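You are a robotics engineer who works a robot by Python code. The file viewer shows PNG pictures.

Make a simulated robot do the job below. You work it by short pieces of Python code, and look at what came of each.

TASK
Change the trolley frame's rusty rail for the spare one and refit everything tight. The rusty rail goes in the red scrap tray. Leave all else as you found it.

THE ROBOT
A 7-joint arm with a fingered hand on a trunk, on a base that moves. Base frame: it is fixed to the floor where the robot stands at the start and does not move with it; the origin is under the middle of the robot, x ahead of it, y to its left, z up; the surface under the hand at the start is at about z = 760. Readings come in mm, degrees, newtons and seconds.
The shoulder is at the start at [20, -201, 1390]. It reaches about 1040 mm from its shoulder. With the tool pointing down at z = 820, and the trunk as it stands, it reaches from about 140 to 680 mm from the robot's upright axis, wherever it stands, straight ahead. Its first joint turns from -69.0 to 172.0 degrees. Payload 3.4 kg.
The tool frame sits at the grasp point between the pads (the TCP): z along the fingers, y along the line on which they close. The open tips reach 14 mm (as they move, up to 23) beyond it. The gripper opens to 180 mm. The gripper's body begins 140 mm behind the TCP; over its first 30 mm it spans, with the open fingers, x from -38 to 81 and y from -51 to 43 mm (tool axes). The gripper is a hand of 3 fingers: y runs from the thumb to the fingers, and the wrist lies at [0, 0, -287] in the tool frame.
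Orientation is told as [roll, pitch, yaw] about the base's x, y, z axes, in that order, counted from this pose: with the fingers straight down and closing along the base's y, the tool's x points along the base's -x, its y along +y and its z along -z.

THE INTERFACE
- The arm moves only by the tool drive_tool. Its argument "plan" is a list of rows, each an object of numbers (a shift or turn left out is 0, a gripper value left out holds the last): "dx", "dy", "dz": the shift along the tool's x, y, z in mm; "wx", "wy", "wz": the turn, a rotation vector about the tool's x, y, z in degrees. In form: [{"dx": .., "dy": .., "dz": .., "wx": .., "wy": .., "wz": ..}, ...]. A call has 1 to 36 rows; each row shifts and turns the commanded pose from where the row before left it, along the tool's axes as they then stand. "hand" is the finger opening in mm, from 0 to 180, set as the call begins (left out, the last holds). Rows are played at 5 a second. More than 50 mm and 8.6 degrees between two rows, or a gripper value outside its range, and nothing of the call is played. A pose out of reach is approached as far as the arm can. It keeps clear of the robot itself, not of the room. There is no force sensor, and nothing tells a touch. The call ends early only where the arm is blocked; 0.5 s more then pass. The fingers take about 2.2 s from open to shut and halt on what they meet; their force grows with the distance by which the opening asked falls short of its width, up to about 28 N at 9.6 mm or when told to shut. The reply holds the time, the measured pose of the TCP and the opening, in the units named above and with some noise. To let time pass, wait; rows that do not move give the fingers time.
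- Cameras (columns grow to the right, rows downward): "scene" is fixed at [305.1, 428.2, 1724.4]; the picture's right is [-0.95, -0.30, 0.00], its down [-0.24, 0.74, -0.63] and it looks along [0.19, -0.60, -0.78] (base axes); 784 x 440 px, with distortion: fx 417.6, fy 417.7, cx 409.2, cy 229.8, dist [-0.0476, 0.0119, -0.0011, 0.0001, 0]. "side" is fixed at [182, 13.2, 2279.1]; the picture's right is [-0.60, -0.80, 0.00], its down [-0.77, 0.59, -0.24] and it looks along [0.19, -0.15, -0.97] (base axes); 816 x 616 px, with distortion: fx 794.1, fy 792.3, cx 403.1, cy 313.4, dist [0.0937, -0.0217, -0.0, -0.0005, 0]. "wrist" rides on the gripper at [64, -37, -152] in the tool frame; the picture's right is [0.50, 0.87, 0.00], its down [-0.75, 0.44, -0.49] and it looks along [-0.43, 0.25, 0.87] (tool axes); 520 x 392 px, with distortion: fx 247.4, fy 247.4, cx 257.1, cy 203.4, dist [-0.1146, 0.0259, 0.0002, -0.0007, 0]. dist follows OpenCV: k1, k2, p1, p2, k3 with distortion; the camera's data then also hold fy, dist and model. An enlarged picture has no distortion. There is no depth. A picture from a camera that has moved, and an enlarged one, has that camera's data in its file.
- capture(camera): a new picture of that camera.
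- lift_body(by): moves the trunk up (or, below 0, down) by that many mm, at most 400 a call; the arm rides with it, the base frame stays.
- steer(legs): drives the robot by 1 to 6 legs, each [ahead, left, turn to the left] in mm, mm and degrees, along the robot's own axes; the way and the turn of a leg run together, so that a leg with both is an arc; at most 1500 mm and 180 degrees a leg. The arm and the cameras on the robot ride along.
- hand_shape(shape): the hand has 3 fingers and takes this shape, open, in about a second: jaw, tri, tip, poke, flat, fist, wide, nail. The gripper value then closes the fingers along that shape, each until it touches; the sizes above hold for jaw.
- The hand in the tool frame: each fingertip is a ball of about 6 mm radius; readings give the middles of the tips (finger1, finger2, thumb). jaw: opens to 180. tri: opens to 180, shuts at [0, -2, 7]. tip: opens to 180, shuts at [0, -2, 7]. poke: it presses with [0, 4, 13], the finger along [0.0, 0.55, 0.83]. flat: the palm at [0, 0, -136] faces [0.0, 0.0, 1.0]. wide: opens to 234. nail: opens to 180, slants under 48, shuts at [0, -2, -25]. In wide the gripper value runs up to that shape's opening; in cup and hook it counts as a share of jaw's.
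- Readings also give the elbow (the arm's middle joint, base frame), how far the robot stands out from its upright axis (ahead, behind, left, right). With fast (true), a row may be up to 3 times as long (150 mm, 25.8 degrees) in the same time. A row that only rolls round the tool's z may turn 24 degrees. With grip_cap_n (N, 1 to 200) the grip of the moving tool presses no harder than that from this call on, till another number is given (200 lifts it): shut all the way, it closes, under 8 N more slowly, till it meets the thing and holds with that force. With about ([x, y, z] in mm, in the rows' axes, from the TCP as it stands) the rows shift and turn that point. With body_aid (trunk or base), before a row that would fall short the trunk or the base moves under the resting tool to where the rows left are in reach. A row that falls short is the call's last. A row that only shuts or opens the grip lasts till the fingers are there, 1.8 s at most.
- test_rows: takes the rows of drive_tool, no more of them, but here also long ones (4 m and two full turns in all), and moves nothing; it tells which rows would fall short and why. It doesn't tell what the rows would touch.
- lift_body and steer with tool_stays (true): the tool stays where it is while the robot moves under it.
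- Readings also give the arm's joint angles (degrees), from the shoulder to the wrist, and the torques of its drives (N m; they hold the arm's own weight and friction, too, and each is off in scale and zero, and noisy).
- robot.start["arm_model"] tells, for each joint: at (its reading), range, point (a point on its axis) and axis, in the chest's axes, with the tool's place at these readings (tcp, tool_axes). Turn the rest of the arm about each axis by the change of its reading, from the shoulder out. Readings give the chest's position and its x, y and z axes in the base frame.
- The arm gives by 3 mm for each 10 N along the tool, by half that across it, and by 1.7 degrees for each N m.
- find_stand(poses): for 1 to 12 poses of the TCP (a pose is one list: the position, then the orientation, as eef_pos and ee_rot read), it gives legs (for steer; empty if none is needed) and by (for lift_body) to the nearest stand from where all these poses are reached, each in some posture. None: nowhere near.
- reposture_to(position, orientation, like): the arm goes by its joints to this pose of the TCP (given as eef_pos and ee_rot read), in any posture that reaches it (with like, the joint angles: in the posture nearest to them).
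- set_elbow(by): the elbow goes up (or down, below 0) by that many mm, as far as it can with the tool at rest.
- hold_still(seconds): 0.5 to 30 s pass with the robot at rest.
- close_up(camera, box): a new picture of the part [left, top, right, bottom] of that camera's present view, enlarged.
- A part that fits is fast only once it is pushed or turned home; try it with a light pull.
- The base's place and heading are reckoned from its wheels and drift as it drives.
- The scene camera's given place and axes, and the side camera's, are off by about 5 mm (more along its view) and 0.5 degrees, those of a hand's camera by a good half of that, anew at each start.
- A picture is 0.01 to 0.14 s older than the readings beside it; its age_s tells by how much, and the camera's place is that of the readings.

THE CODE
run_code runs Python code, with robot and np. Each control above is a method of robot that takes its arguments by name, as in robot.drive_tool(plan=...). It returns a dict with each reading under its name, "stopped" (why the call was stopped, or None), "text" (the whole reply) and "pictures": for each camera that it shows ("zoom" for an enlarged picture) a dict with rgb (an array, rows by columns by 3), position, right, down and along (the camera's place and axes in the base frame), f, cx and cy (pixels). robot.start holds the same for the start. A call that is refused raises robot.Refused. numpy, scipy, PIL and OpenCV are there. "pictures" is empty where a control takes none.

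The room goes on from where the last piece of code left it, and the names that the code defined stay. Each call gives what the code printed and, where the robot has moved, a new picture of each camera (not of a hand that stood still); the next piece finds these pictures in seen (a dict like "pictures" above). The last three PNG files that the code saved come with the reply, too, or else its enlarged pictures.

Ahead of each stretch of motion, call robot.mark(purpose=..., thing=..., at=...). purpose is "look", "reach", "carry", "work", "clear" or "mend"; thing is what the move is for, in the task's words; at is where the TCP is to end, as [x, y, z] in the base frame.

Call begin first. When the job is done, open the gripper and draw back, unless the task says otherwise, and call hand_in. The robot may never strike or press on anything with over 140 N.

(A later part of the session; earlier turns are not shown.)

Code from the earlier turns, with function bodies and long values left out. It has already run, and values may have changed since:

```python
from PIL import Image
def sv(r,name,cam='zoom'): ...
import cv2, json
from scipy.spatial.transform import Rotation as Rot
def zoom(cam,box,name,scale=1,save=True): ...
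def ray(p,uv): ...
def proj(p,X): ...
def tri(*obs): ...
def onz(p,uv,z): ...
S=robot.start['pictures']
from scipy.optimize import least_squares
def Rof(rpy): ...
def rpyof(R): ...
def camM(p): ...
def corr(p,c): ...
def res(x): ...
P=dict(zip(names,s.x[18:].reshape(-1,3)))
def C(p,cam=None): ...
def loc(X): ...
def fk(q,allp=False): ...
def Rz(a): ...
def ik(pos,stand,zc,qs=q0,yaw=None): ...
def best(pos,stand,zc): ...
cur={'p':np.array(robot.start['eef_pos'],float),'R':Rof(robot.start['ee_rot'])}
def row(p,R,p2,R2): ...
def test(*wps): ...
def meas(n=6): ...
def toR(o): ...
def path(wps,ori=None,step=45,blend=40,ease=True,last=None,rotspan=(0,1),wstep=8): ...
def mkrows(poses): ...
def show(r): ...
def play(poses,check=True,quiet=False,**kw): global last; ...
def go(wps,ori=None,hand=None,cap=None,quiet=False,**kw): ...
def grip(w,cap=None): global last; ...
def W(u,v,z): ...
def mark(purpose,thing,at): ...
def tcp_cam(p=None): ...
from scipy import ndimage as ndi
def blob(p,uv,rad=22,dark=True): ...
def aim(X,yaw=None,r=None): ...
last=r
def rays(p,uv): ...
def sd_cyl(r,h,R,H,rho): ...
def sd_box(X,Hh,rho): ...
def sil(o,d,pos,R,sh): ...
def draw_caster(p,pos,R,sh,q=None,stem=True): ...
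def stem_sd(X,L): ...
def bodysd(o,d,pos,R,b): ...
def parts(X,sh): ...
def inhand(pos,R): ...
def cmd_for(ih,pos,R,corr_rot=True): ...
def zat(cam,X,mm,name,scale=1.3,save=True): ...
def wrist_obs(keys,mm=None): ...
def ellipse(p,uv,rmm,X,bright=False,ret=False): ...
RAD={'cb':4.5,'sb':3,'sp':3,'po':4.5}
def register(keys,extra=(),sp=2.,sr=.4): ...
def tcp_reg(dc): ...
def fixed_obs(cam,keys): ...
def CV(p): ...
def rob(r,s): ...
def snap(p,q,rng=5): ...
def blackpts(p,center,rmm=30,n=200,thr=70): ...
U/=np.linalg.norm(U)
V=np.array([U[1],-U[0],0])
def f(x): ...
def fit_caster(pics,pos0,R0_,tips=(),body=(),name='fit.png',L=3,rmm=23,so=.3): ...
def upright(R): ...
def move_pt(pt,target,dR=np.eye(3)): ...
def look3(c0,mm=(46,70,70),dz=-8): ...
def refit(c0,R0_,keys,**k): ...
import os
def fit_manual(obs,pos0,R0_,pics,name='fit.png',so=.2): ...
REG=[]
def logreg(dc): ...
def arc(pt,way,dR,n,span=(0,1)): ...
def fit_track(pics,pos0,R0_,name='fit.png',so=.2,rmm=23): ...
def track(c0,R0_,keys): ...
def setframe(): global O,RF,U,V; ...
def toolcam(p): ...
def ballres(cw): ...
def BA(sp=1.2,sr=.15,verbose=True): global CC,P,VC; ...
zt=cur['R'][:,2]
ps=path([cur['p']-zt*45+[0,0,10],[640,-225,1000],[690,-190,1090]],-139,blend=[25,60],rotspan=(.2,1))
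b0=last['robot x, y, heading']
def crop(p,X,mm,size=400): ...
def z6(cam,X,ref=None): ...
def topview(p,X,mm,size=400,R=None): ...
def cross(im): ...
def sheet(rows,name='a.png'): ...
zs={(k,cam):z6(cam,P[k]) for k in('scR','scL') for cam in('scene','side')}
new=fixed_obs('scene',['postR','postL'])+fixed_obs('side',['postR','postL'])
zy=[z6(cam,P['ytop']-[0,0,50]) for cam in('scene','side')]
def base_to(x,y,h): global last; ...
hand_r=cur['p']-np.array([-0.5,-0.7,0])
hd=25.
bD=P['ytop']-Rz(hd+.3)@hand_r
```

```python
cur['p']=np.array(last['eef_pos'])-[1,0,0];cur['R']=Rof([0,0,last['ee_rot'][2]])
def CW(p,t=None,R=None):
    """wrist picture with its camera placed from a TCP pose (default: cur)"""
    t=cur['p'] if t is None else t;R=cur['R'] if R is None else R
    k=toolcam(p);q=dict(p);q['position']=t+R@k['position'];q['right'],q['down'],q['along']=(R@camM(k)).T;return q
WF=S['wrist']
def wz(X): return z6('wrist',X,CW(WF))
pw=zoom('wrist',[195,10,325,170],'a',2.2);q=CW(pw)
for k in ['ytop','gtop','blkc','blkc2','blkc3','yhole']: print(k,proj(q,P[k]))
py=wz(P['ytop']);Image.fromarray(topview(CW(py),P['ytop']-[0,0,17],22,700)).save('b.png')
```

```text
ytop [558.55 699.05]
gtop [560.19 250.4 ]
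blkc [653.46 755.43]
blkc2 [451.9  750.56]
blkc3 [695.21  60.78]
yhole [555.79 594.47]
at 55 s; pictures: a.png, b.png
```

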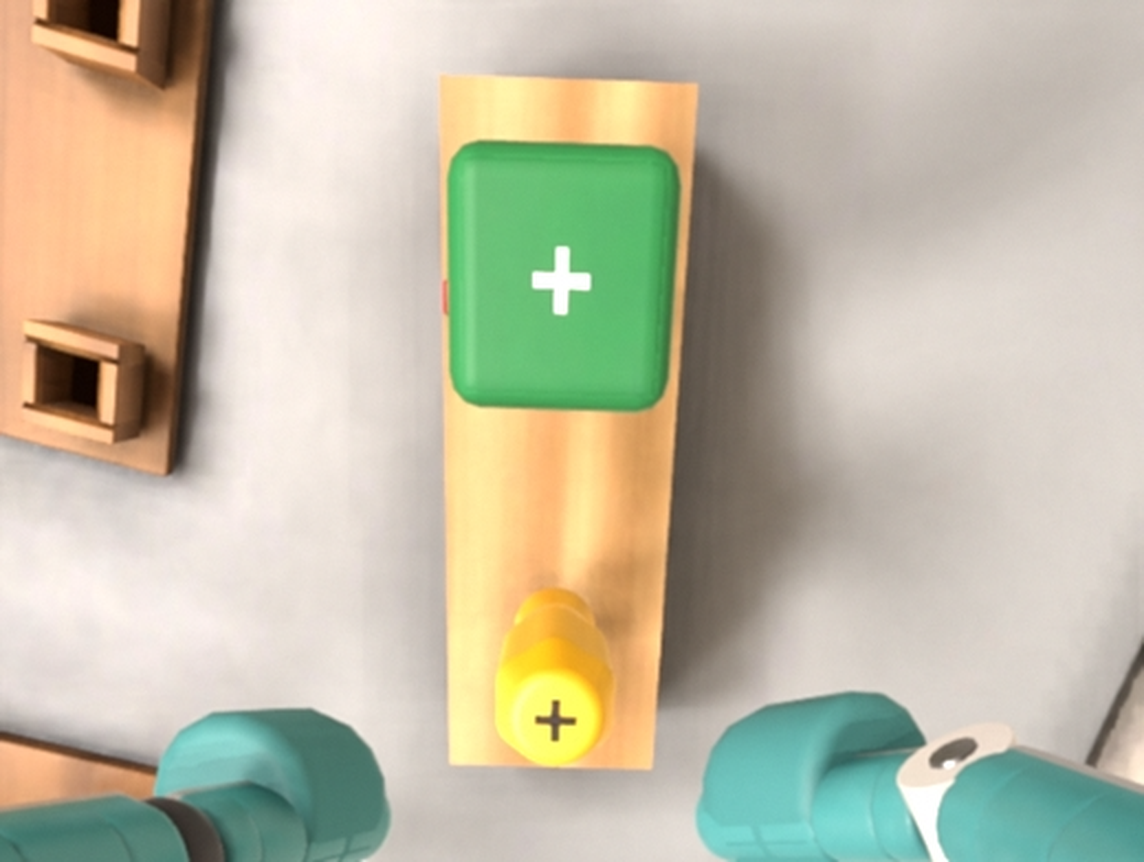

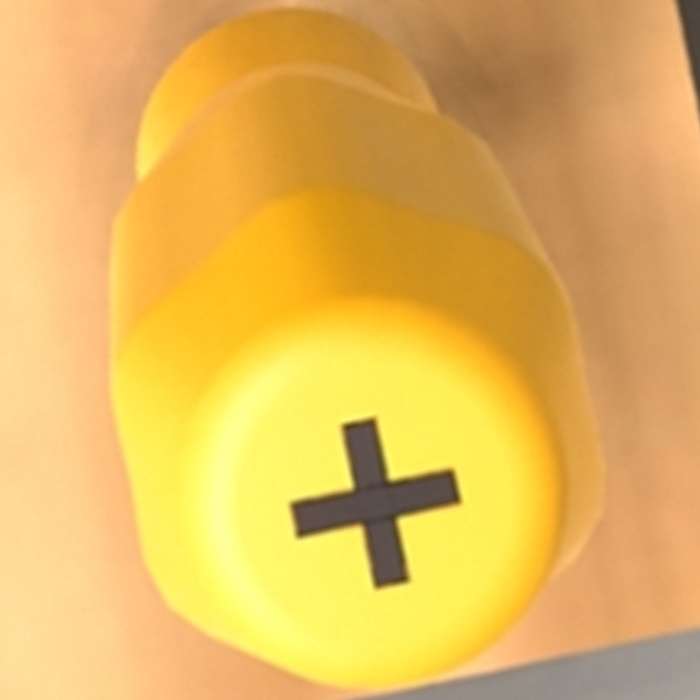

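```python
RAD.update({'yh':5.5})
def reg2(auto=(),manual=(),sp=1.5,sz=1.,sr=.15,syaw=.3,apply=True,sig=.15):
    """true TCP pose from landmarks in the wrist view; sets cur"""
    ob=[]
    for k in auto:
        c=proj(CW(WF),P[k])
        if not(10<c[0]<510 and 10<c[1]<382): print('skip',k);continue
        p=wz(P[k]);q=CW(p);uv,e,E=ellipse(q,proj(q,P[k]),RAD[k[:2]],P[k],bright=k[:2]=='bo',ret=True)
        if e<.6: ob.append((k,p,uv))
        else: print('bad',k,round(e,2))
    ob+=[(k,p,np.array(uv,float)) for k,p,uv in manual];t0,R0_=cur['p'],cur['R']
    def pose(x): return t0+x[:3],Rot.from_rotvec(np.radians(x[3:])).as_matrix()@R0_
    def f(x):
        t,R=pose(x);r=[]
        for k,p,uv in ob:
            q=CW(p,t,R);X=P[k] if isinstance(k,str) else k;r.append((proj(q,X)-uv)/q['f']*np.linalg.norm(X-q['position'])/sig)
        return np.r_[rob(np.concatenate(r),3),x/[sp,sp,sz,sr,sr,syaw]]
    s=least_squares(f,np.zeros(6));t,R=pose(s.x);print('reg',s.x,'res',(s.fun[:-6]*sig).round(2),'->',t,rpyof(R))
    if apply: cur['p']=t;cur['R']=Rot.from_rotvec(np.radians([0,0,s.x[5]])).as_matrix()@R0_
    return t,R
man=[('ytop',pw,(555,720)),('gtop',pw,(561,280.5)),('blkc',pw,(652,769.5)),('blkc2',pw,(450,765)),('blkc3',pw,(698,84))]
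t,R=reg2((),man,sp=6,syaw=.6,sig=.3)
print('top via wrist',onz(CW(pw,t,R),(555,720),P['ytop'][2]),P['ytop'],P['yhole'])
ims=[]
for p in [C(zy[0]),C(zy[1]),CW(py,t,R)]:
    q=crop(p,P['ytop']-[0,0,50],50,520);im=q['rgb'].copy()
    for dz,rr in ((0,11),(-16,14.5),(-66,14.5),(-100,12)):
        c=P['ytop']+(P['yhole']-P['ytop'])*(-dz/125.2);a=np.radians(94.8+np.arange(0,361,60)) if rr==14.5 else np.linspace(0,6.29,30)
        uv=proj(q,c+np.c_[np.cos(a),np.sin(a),0*a]*(rr*1.1 if rr==14.5 else rr));cv2.polylines(im,[uv.round().astype(np.int32)],False,(255,0,0),1,cv2.LINE_AA)
    ims.append(im)
sheet([ims])
```

```text
reg [ 0.26  4.57 -0.76  0.04  0.12  0.45] res [ 0.34 -0.06 -0.04  0.08 -0.26  0.32  0.17 -0.35 -0.15 -0.04] -> [ 850.36  252.07 1088.44] [  -0.13   -0.01 -113.65]
top via wrist [852.2  248.19 958.04] [852.55 248.31 958.04] [851.94 250.49 832.86]
at 55 s; pictures: a.png
```

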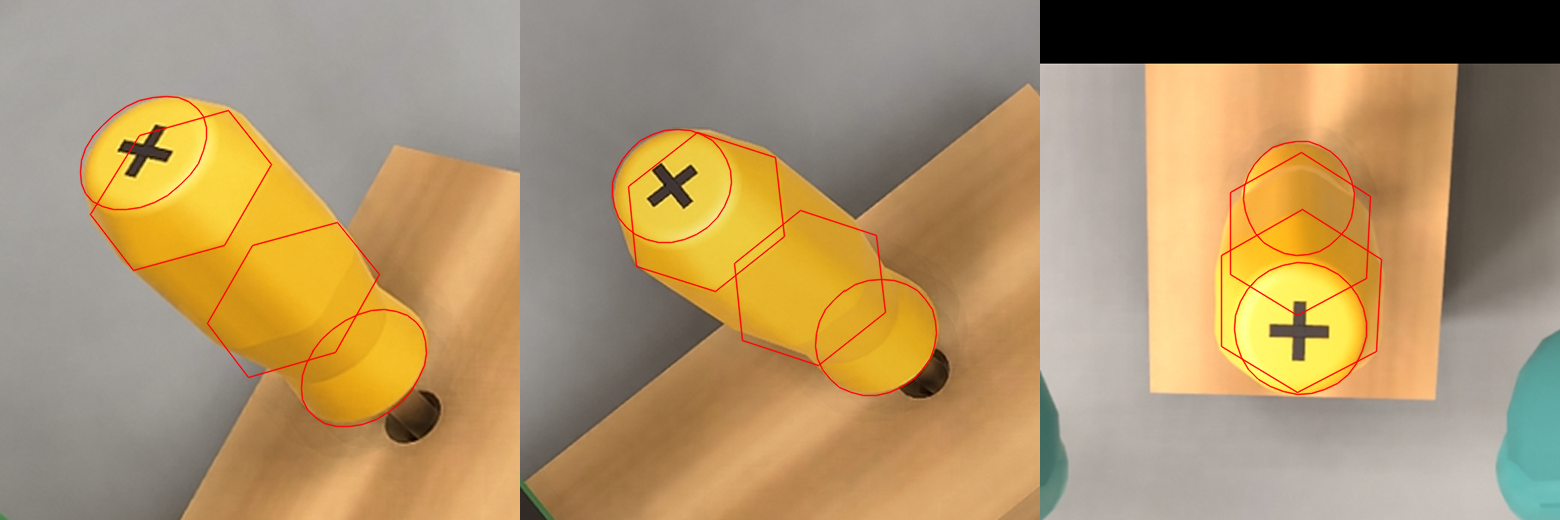

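```python
tg=np.array([852.3,248.7,920.])
mark('reach','the yellow screwdriver',tg)
go([tg+[0,0,90],tg],-145.2,step=35,blend=30,rotspan=(0,.6))
grip(23)
pw=zoom('wrist',[190,110,320,240],'a',2);ps_=z6('scene',tg);sheet([[crop(C(ps_),tg-[0,0,20],70,700)['rgb']]],'b.png')
print(proj(CW(pw),P['ytop']))
```

```text
t 57.6 pos [856.8 242.  920.9] d [ 4.5 -6.7  0.9] rot [0.0, 0.1, -145.7] w 49.7 stop None
   q [68.9, 26.3, -79.6, 67.1, 72.0, -83.4, 120.7] tq [18.68, 1.87, 8.54, 2.27, -1.14, 0.06, 0.04] chest [153.0, 125.0, 1385.2]
t 58.9 pos [856.  242.  921.2] d [ 3.7 -6.7  1.2] rot [0.0, 0.0, -145.7] w 29.5 stop None
   q [68.9, 26.2, -79.6, 67.1, 72.0, -83.3, 120.7] tq [19.87, 1.49, 8.9, 1.79, -0.99, 0.0, -0.07] chest [153.0, 125.1, 1385.2]
   tips [[15.2, 9.1, 5.4], [-13.5, 8.7, 5.5], [-0.3, -16.4, 5.4]]
[520.64 637.69]
at 59 s; pictures: scene, wrist, side, a.png, b.png
```

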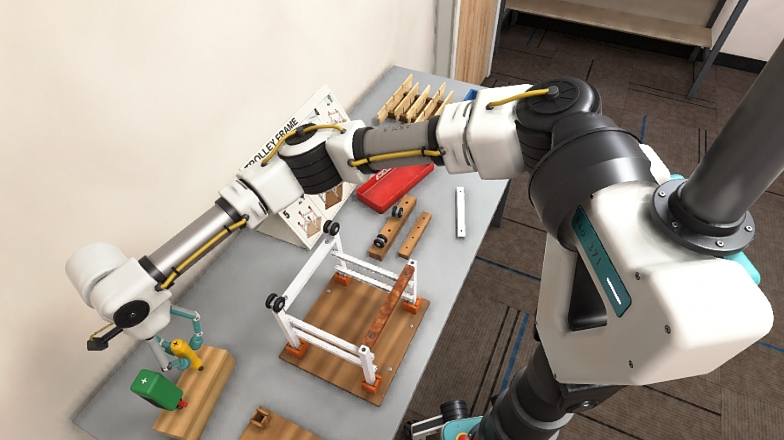

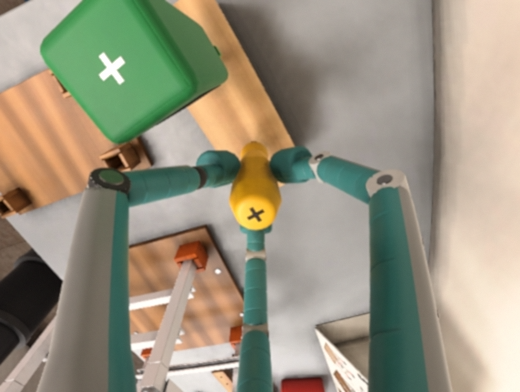

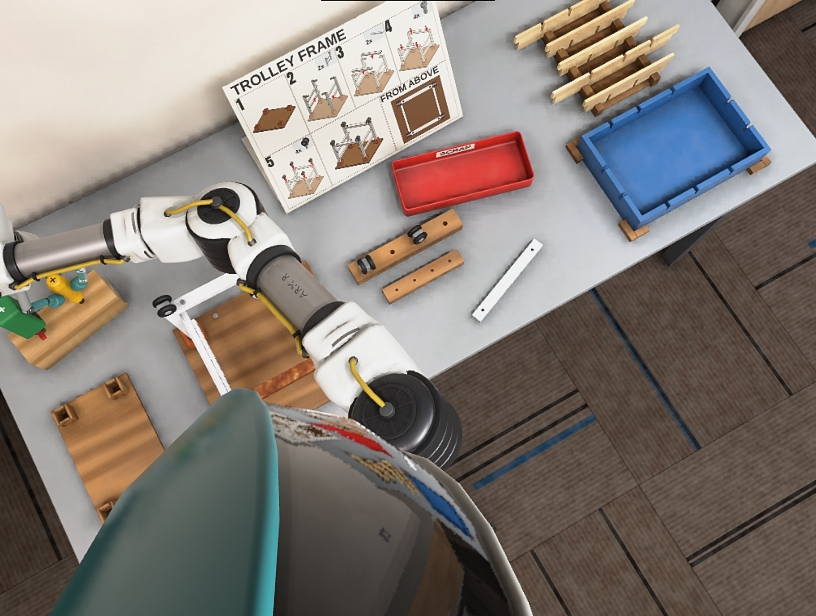

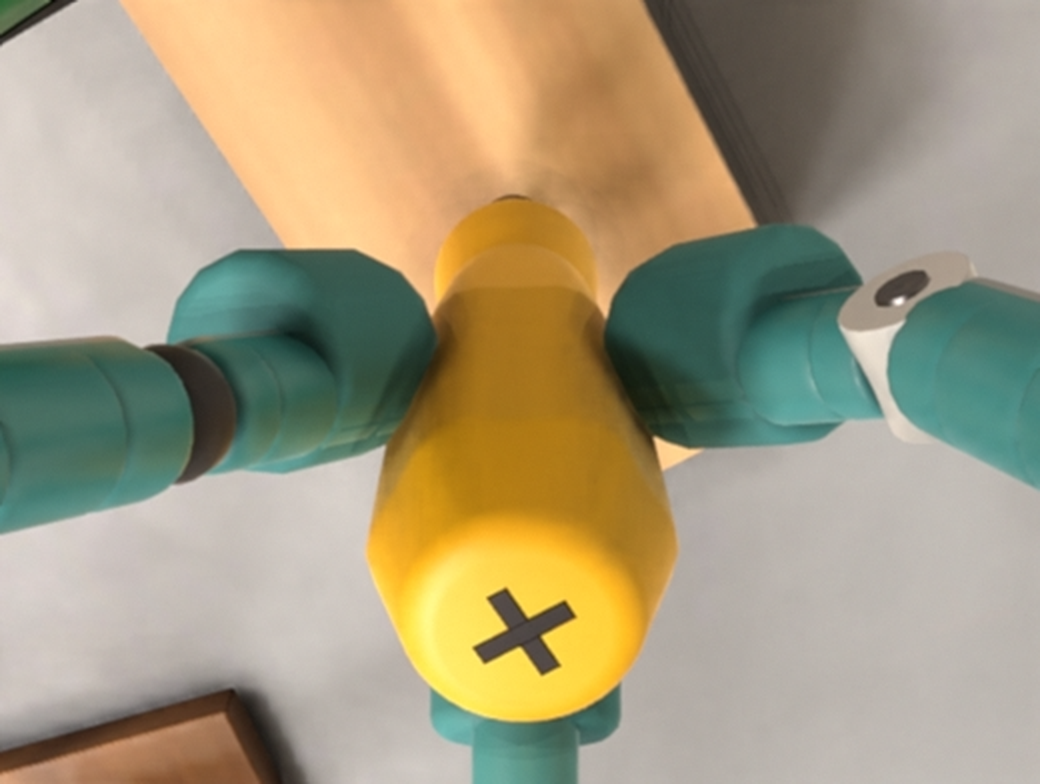

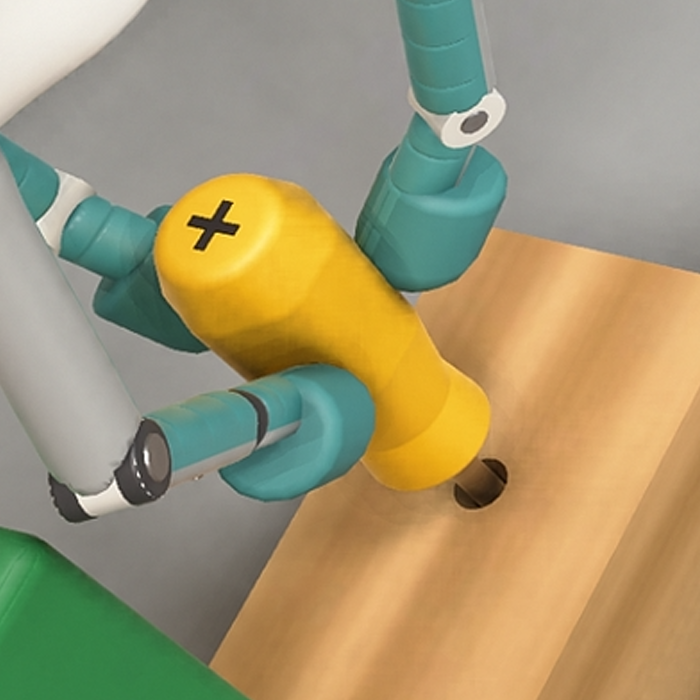

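```python
mark('carry','the yellow screwdriver to the left screw',[852,249,1060])
go([cur['p']+[0,0,140]],step=25);print(last['fingertips'])
pw=zoom('wrist',[205,110,305,185],'a',2);pw2=zoom('wrist',[205,165,305,240],'tmp',2,False)
e=cur['p']-[0,0,140];ps_=z6('scene',e);pd_=z6('side',e);sheet([[crop(C(p),e,35,600)['rgb'] for p in(ps_,pd_)]],'b.png')
```

```text
t 61.1 pos [ 854.6  243.6 1061. ] d [ 2.3 -5.1  1. ] rot [0.0, 0.1, -145.7] w 29.4 stop None
   q [78.0, 29.5, -75.4, 75.4, 77.4, -95.5, 124.4] tq [19.88, 1.76, 9.94, 1.54, -0.97, -0.13, -0.03] chest [153.0, 125.3, 1389.2]
[[15.2, 9.1, 5.4], [-13.5, 8.7, 5.5], [-0.3, -16.4, 5.4]]
at 61 s; pictures: scene, wrist, side, a.png, b.png
```

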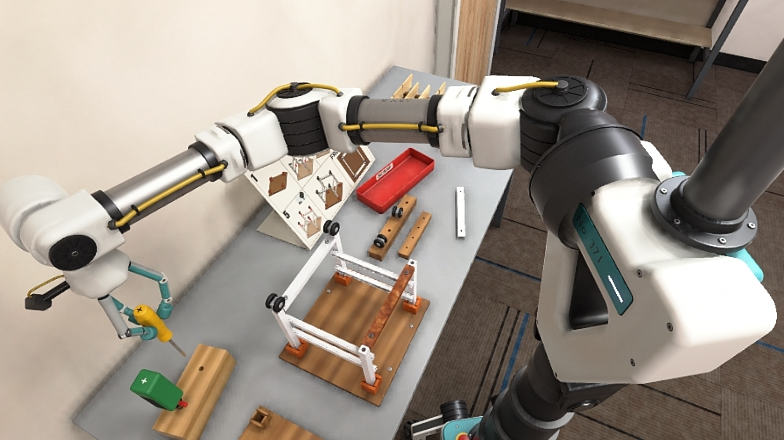

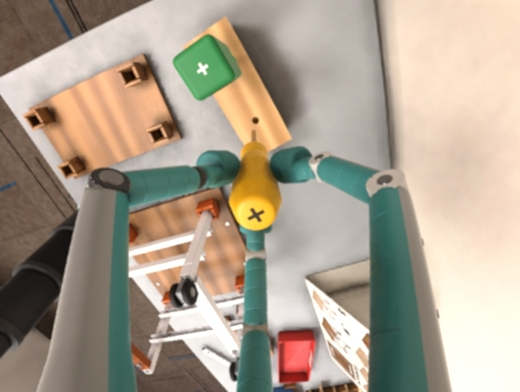

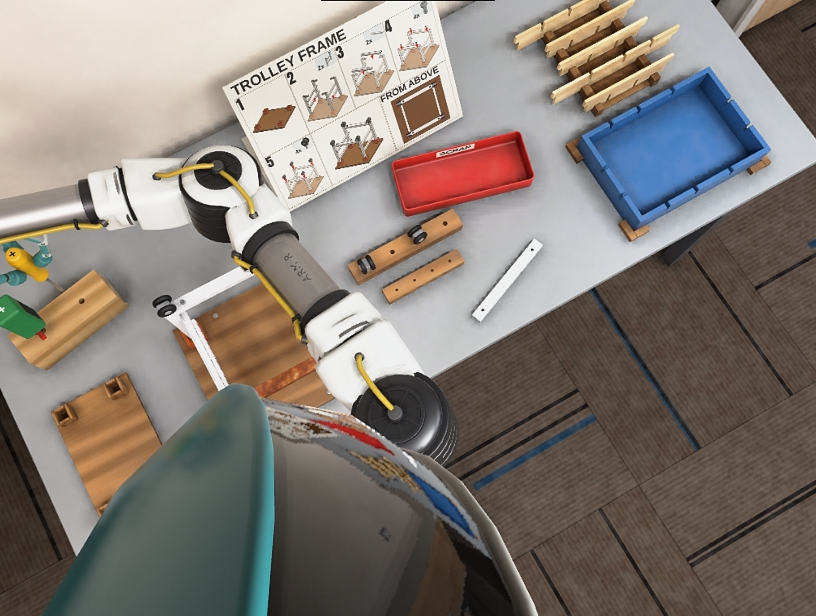

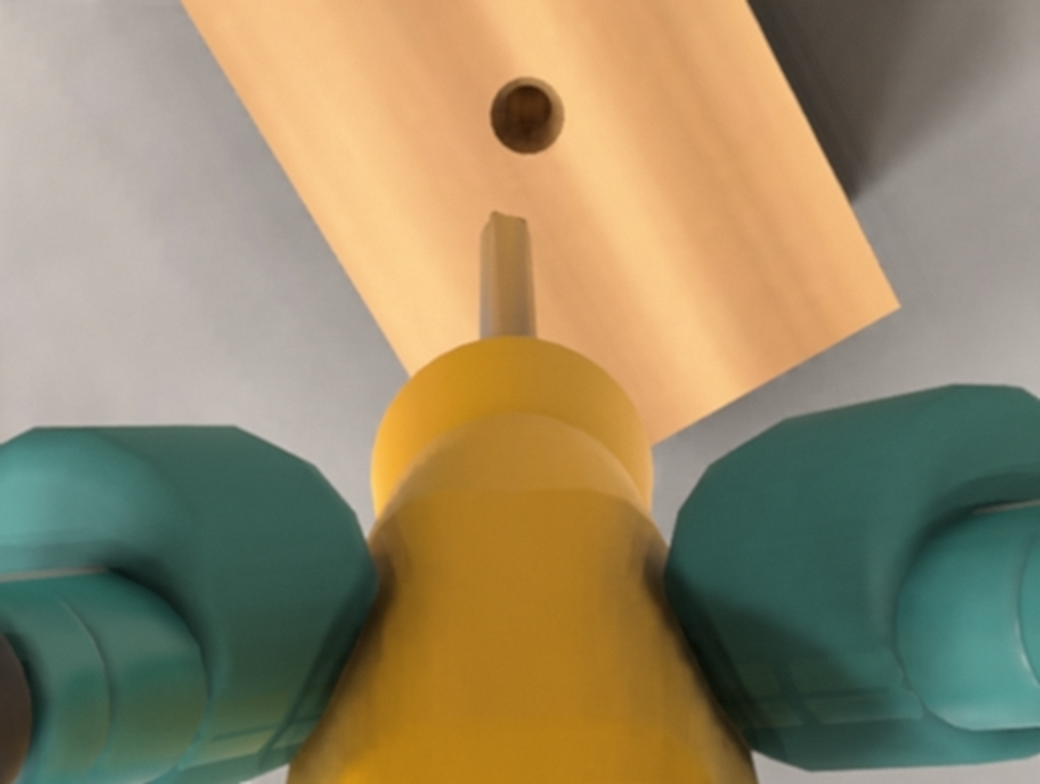

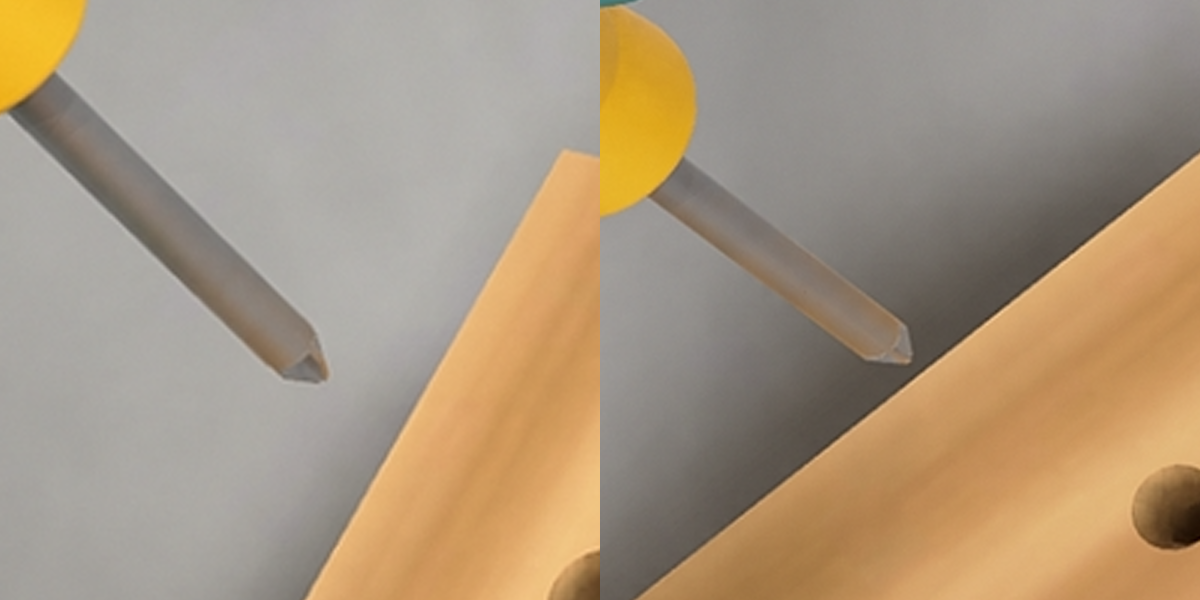

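```python
q1,q2=[crop(C(p),e,35,600) for p in(ps_,pd_)]
tp,er=tri((q1,(324,378)),(q2,(309,359)));print('tip',tp,er)
def darkc(p,X,mm=7):
    q=crop(p,X,mm,200);im=q['rgb'].astype(int);m=(im[...,0]<130)&(im[...,1]-im[...,0]<10)&(im[...,0]-im[...,2]<60)
    l,n=ndi.label(m);k=np.argmax(np.bincount(l.ravel())[1:])+1;yy,xx=np.nonzero(l==k);return q,np.array([xx.mean(),yy.mean()]),np.c_[xx,yy]
top0=cur['p']+[0,0,38];o1=darkc(C(z6('scene',top0)),top0,10);o2=darkc(C(z6('side',top0)),top0,10);tt,er=tri(o1[:2],o2[:2]);print('top',tt,er,'len',np.linalg.norm(tt-tp))
yh=fixed_obs('scene',['yhole'])+fixed_obs('side',['yhole']);P['yhole']=tri(*[(C(p),uv) for k,p,uv in yh])[0];print(P['yhole'])
o3=darkc(CW(pw2),top0,10);P['dtop']=tt
uv=[(o3[1][0]-o3[0]['cx'])/o3[0]['f']*pw2['f']+pw2['cx'],(o3[1][1]-o3[0]['cy'])/o3[0]['f']*pw2['f']+pw2['cy']]
t,R=reg2(['yhole'],[('dtop',pw2,uv)],apply=False)
print('in tool: top',R.T@(tt-t),'tip',R.T@(tp-t),'wrist tip px',proj(CW(pw,t,R),tp))
def crossangle(o,z):
    Q=np.array([onz(o[0],u,z) for u in o[2][::5]]);Q-=Q.mean(0);c=Q[:,0]+1j*Q[:,1];return np.degrees(np.angle((c**4).sum()))/4
print('mark angle',[crossangle(o,tt[2]) for o in(o1,o2,o3)])
sheet([[crop(C(p),tp+[0,0,3],8,500)['rgb'] for p in(ps_,pd_)]+[crop(CW(pw,t,R),tp+[0,0,3],8,500)['rgb']]])
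```

```text
tip [850.94 253.56 909.15] [0.05, 0.05]
top [ 853.03  249.11 1099.35] [0.08, 0.08] len 190.26747272882113
yhole scene [-0.   0.4] 0.18; yhole side [-0.5  0.1] 0.13; [852.04 250.66 832.73]
reg [-0.44  0.07  0.23  0.07  0.04  0.  ] res [-0.01 -0.01  0.01  0.01] -> [ 851.86  248.77 1060.23] [  -0.08    0.01 -145.2 ]
in tool: top [  1.16   0.34 -39.12] tip [  1.96  -4.24 151.09] wrist tip px [502.97 222.61]
mark angle [np.float64(4.521452127033681), np.float64(4.759285087026677), np.float64(5.561578902652327)]
at 61 s; pictures: a.png
```

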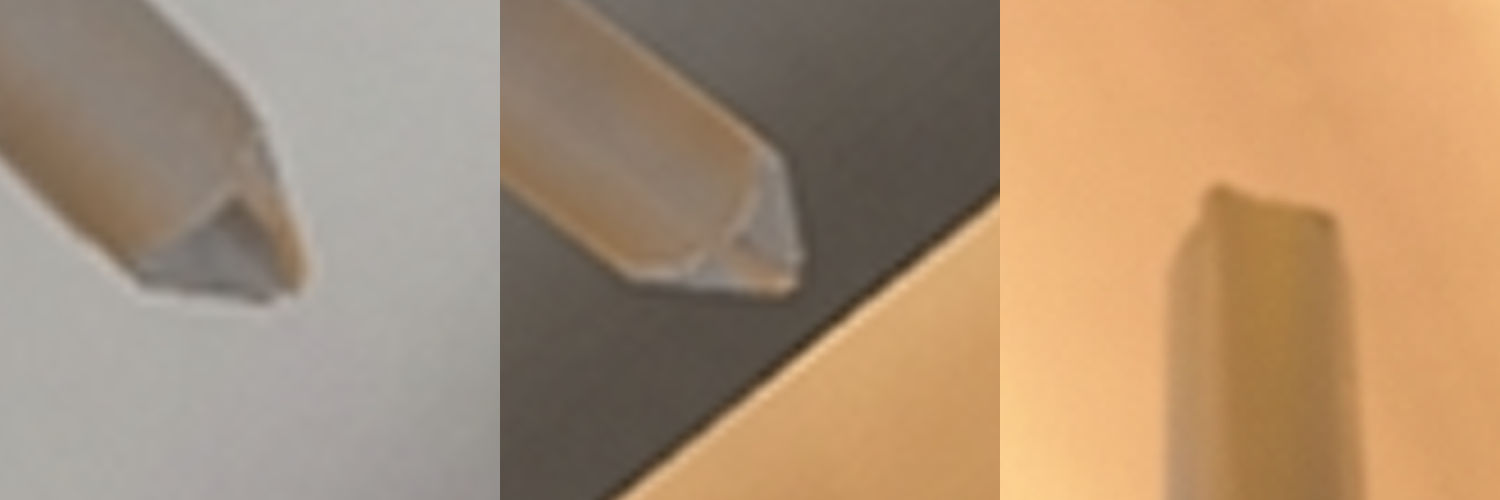

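```python
cur['p']=t;DT=R.T@(tp-t);DTOP=R.T@(tt-t)
def base_to(x,y,h):
    global last
    b0=np.array(last['robot x, y, heading']);r0=last;th=h-b0[2];k=np.sinc(np.radians(th)/2/np.pi)
    leg=(Rz(-(b0[2]+th/2))@[x-b0[0],y-b0[1],0])[:2]/k
    last=r=robot.steer(legs=[[round(float(leg[0]),1),round(float(leg[1]),1),round(float(th),1)]])
    cur['p']=cur['p']+(np.array(r['eef_pos'])-r0['eef_pos'])*[1,1,0];cur['R']=Rz(r['ee_rot'][2]-r0['ee_rot'][2])@cur['R'];show(r);print('base',r['robot x, y, heading'])
    if r['stopped']: print(r['text'])
    return r
bW=np.array([30,-10,0.]);bDr=np.array(last['robot x, y, heading']);print(bDr)
yawW=-160.5;hov=P['scL']+[0,0,28]-Rof([0,0,yawW])@DT
pre=Rz(bDr[2])@(hov-[bW[0],bW[1],0])+[bDr[0],bDr[1],0];print(pre)
mark('carry','the yellow screwdriver to the left screw',hov)
go([[850,249,1140],[730,258,1160],pre],yawW+bDr[2],blend=[50,90],step=42)
base_to(*bW)
```

```text
[145.1 128.   25.1]
[ 503.08  436.73 1156.57]
t 64.3 pos [ 509.   433.1 1156.7] d [ 5.92 -3.63  0.13] rot [0.0, -0.2, -135.9] w 29.3 stop None
   q [89.0, 9.5, -80.5, 107.5, 91.8, -99.4, 168.7] tq [15.79, -0.36, 10.77, -1.08, -1.19, 0.07, 0.02] chest [150.8, 129.2, 1388.1]
t 66.6 pos [ 486.8  113.9 1157.2] d [ 5.92 -3.63  0.63] rot [0.0, 0.1, -160.8] w 29.5 stop None
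   q [89.1, 9.6, -80.4, 107.7, 91.7, -99.4, 168.9] tq [15.76, 0.49, 11.02, -0.32, -1.01, -0.02, -0.02] chest [33.2, -13.1, 1389.0]
base [23.7, -10.3, -0.0]
at 67 s; pictures: scene, wrist, side
```

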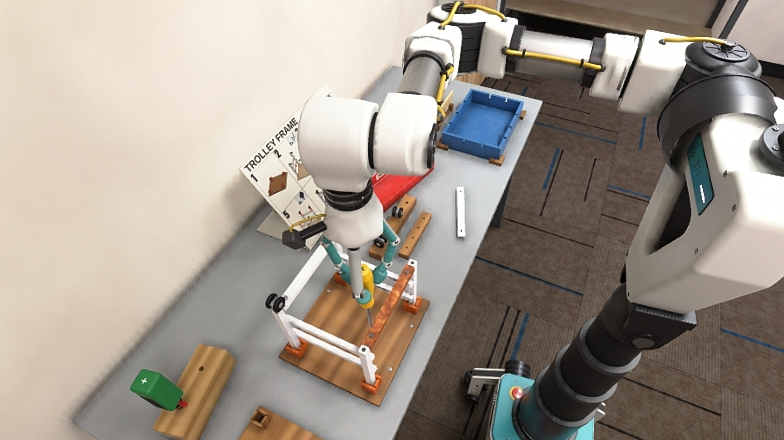

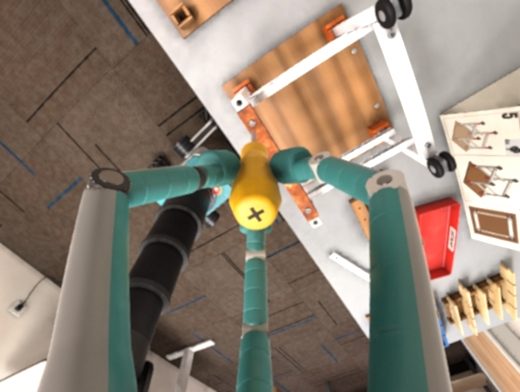

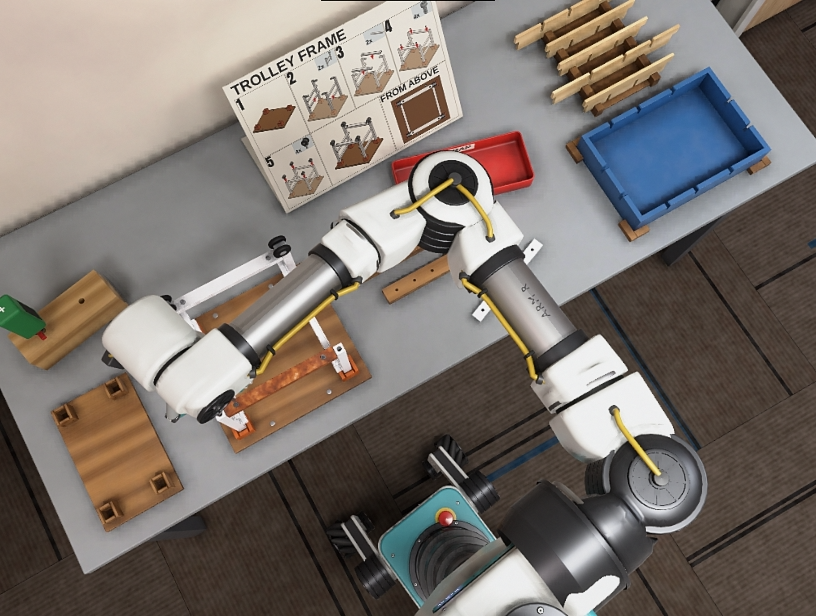

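```python
for k in('postR','postL'): P[k]=tri(*[(C(p),uv) for kk,p,uv in new if kk==k])[0]
zz=(P['postR'][2]+P['postL'][2])/2;print(P['postR'],P['postL'],np.linalg.norm(P['postR']-P['postL']))
def tv2w(X,mm,size,uv): return np.array(X)+(uv[0]-size/2)*2*mm/size*V-(uv[1]-size/2)*2*mm/size*U
def screw_from(pairs,X,mm,size): return tri(*[(p,proj(p,tv2w(X,mm,size,uv))) for p,uv in pairs])
sR=screw_from([(C(zs['scR','scene']),(158,154)),(C(zs['scR','side']),(155,158))],P['scR'],9,330);sL=screw_from([(C(zs['scL','scene']),(168,155)),(C(zs['scL','side']),(167,158))],P['scL'],9,330);print(sR,sL)
P['scR'],P['scL']=sR[0],sL[0];print([loc(P[k]) for k in('postR','scR','scL','postL')])
t,R=reg2(['postL','postR','bolt2','sp1','sp2'],sp=6,syaw=.6)
def views(X,mm=14,size=500,cams=('scene','side','wrist')):
    out=[]
    for cam in cams: out.append(crop(CW(wz(X)) if cam=='wrist' else C(z6(cam,X)),X,mm,size))
    return out
def marks(vs,pts,name='a.png'):
    ims=[]
    for q in vs:
        im=q['rgb'].copy()
        for X,col in zip(pts,[(255,0,0),(0,255,0),(0,128,255),(255,255,0)]): c=proj(q,X);cv2.circle(im,(int(c[0]*16),int(c[1]*16)),40,col,1,cv2.LINE_AA,4)
        ims.append(im)
    sheet([ims],name)
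tp=t+R@DT;vs=views((tp+P['scL'])/2,20);marks(vs,[tp,P['scL']]);print(tp-P['scL'])
```

```text
[460.17 -65.73 973.03] [489.9  152.59 973.08] 220.32924441213044
(array([464.33, -35.92, 976.85]), [0.06, 0.06]) (array([485.87, 122.8 , 977.1 ]), [0.01, 0.01])
[array([-109.74,   -0.66,  973.03]), array([-79.65,  -0.41, 976.85]), array([ 80.53,   0.32, 977.1 ]), array([110.59,   0.44, 973.08])]
reg [ 3.74 -2.83 -0.04 -0.09 -0.03 -0.26] res [ 0.18  0.13 -0.08  0.01 -0.03 -0.18 -0.14 -0.13  0.84  0.62] -> [ 484.62  114.7  1156.52] [   0.1     0.   -160.56]
[-0.73 -3.69 28.33]
at 67 s; pictures: a.png
```

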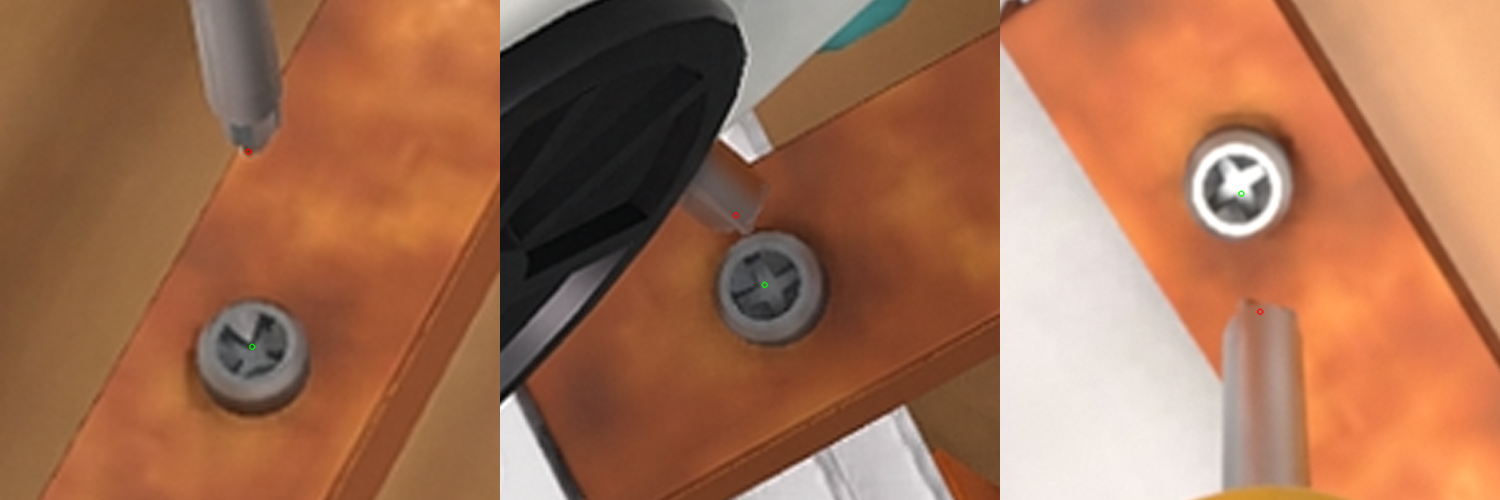

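```python
tp,er=tri((vs[0],(250,149)),(vs[1],(243,218)));print(tp-P['scL'],er)
tp=(tp+t+R@DT)/2;d=P['scL']+[0,0,2.5]-tp
mark('reach','left screw of the rusty rail, with the screwdriver',cur['p']+d-[0,0,7])
go([cur['p']+[d[0],d[1],-10],cur['p']+d],step=8,blend=5)
t,R=reg2(['postL','postR','bolt2','sp1'],apply=False)
vs=views(P['scL']+[0,0,2],10);marks(vs,[P['scL']+[0,0,2.5],P['scL']])
```

```text
[-0.96 -3.96 28.03] [0.21, 0.21]
t 67.9 pos [ 486.5  118.4 1130.6] d [ 1.04 -0.13 -0.25] rot [0.0, 0.1, -160.8] w 29.5 stop None
   q [87.1, 9.2, -82.4, 107.5, 89.1, -97.9, 168.7] tq [15.76, 0.47, 10.55, 0.06, -1.24, 0.08, 0.02] chest [33.2, -12.6, 1389.0]
reg [-0.82  0.34  0.14 -0.08  0.01 -0.01] res [ 0.03  0.12 -0.03 -0.11  0.03 -0.1  -0.04  0.1 ] -> [ 484.65  118.87 1130.99] [   0.08   -0.04 -160.57]
at 68 s; pictures: scene, wrist, side, a.png
```

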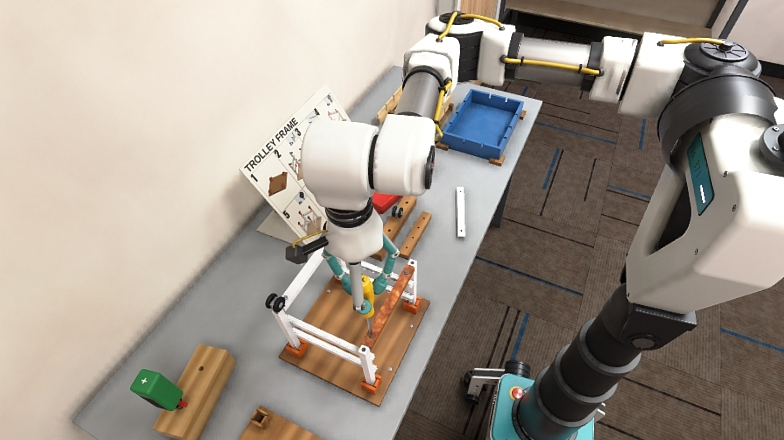

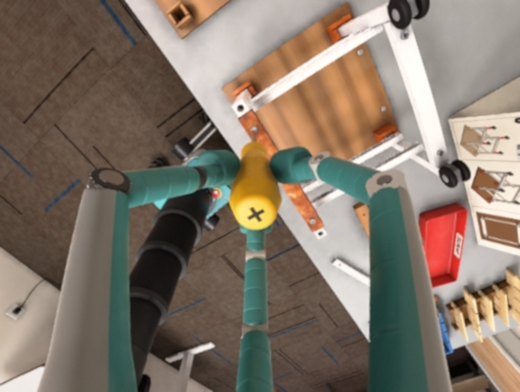

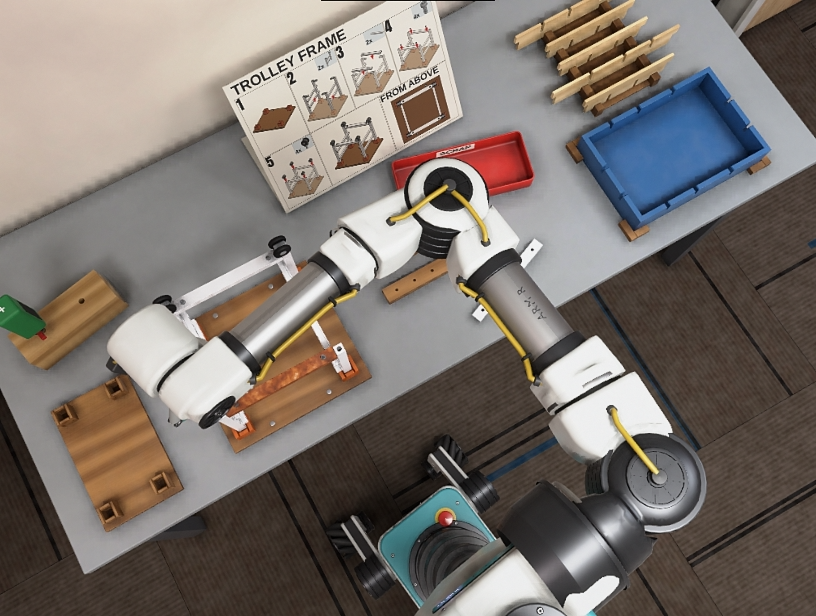

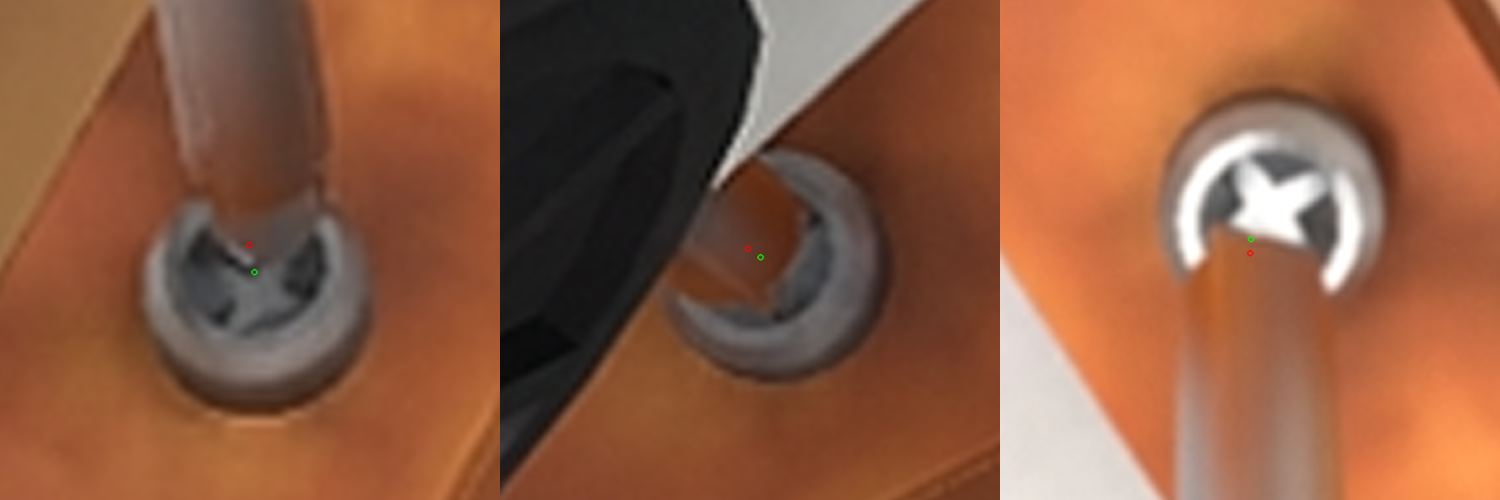

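```python
p0=cur['p'].copy();R_=cur['R'];err=t-p0;ax=np.array([P['scL'][0],P['scL'][1],0])-err*[1,1,0]-np.array([0,0,0])
hold=Rof([0,0,yawW])@[1.2,-.4,0]
tgt=np.array([ax[0],ax[1],p0[2]-7.5])-hold*0
mark('work','seat the screwdriver in the left screw',tgt)
print('tq before',last['joint torques'])
play([(p0+[.6,-.1,z],R_) for z in(-1,-2.5,-4.5,-6.5)]+[((p0+[.6,-.1,-7.5]+tgt)/2,R_),(tgt,R_)]);print(last['fingertips'])
def topmark(X0=None):
    """top mark of the screwdriver in the wrist view: place in tool axes (by the scene view too, if it shows) and angle"""
    X0=cur['p']+cur['R']@DTOP if X0 is None else X0;p=CW(wz(X0));o=darkc(p,X0,11);return o
def wtip(name='a.png',X=None,mm=10):
    X=P['scL'] if X is None else X;vs=views(X+[0,0,2],mm);marks(vs,[X],name);return vs
vs=wtip();o=topmark();print('mark',onz(o[0],o[1],cur['p'][2]+39),crossangle(o,cur['p'][2]+39))
t,R=reg2(['postL','postR','bolt2','sp1'],apply=False)
```

```text
tq before [15.76, 0.47, 10.55, 0.06, -1.24, 0.08, 0.02]
t 69.6 pos [ 487.9  121.4 1126.5] d [ 1.22 -1.06  3.15] rot [0.0, 0.2, -160.8] w 29.5 stop None
   q [86.7, 8.8, -82.8, 106.8, 88.4, -97.6, 168.5] tq [14.41, -0.83, 8.48, -0.61, -0.46, -0.09, -0.01] chest [33.7, -13.2, 1388.7]
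[[14.7, 7.5, 5.1], [-12.8, 8.4, 4.5], [0.0, -18.1, 7.0]]
mark [ 488.26  124.17 1162.35] -9.134182064592798
reg [-0.36 -0.23  2.63 -0.03 -0.17 -0.06] res [ 0.02  0.07 -0.02  0.02  0.05 -0.12 -0.05  0.06] -> [ 486.33  122.23 1125.97] [   0.09    0.15 -160.62]
at 70 s; pictures: scene, wrist, side, a.png
```

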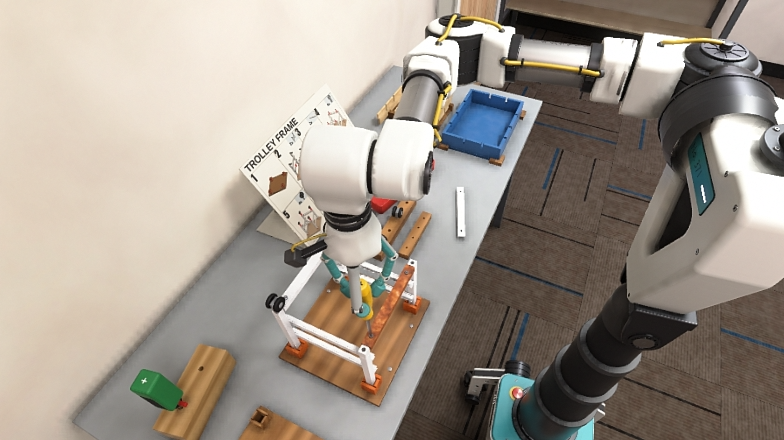

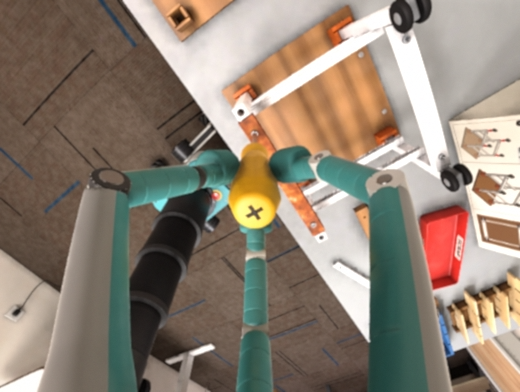

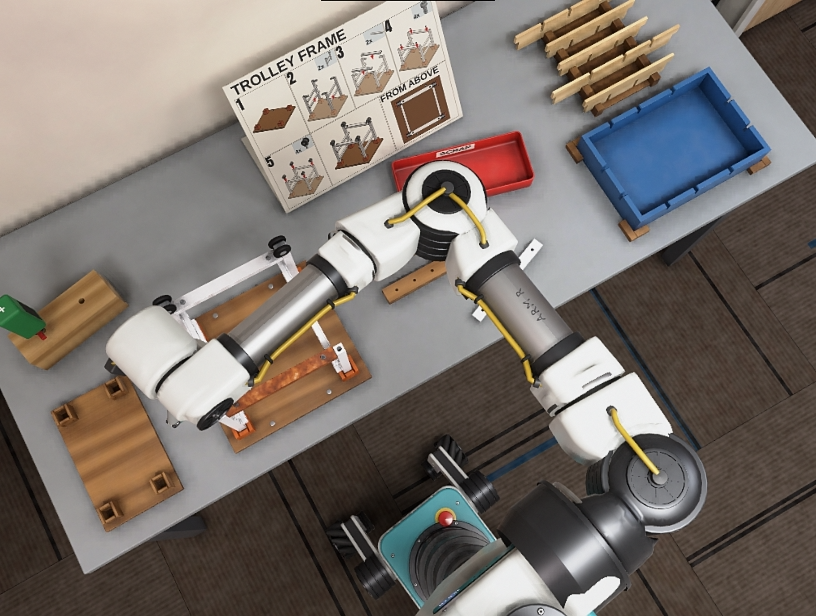

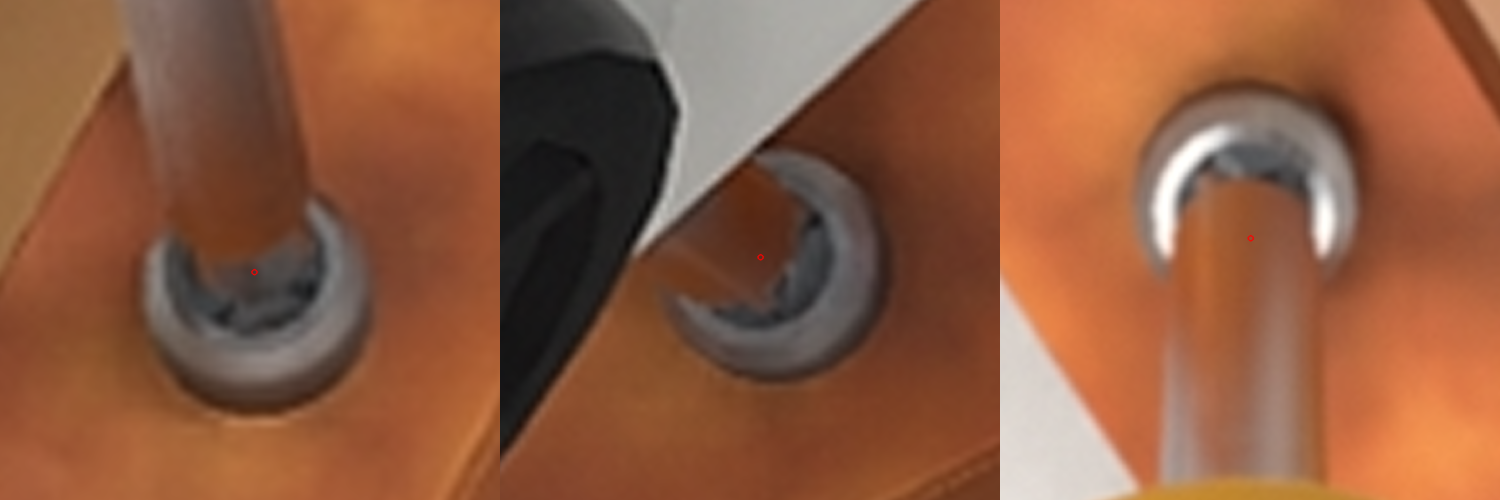

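```python
def yawof(R=None): R=cur['R'] if R is None else R;return rpyof(R)[2]
def turn(deg,step=22,dz=0,ease=True,**kw):
    n=1
    while True:
        w=np.minimum(1,np.minimum((np.arange(n)+1)/2,(n-np.arange(n))/2)) if ease else np.ones(n);f=np.cumsum(w)/w.sum()
        if abs(deg)*np.diff(np.r_[0,f]).max()<=step: break
        n+=1
    return play([(cur['p']+[0,0,dz*a],cur['R']@Rz(-deg*a)) for a in f],**kw)
def state(X,name='a.png',mm=10):
    vs=wtip(name,X,mm);o=topmark();z=cur['p'][2]+41;a=crossangle(o,z)
    print('mark at',onz(o[0],o[1],z)-X,'angle',round(a,1),'lag vs hand',round((yawof()+60-a+45)%90-45,1),'tips',last['fingertips']);return vs
mark('work','unscrew the left screw',cur['p'])
turn(60,step=10);vs=state(P['scL'])
```

```text
t 71.8 pos [ 489.2  122.6 1126.9] d [2.52 0.14 3.55] rot [0.1, 0.3, -100.8] w 29.5 stop None
   q [86.7, 8.8, -83.2, 106.7, 88.2, -96.9, 108.6] tq [13.76, 0.05, 8.16, -0.04, -0.71, -0.01, -0.06] chest [32.9, -12.4, 1390.2]
mark at [ -0.2    3.09 187.24] angle -39.7 lag vs hand -0.8 tips [[14.7, 7.5, 5.1], [-12.8, 8.4, 4.5], [0.0, -18.1, 7.0]]
at 72 s; pictures: scene, wrist, side, a.png
```

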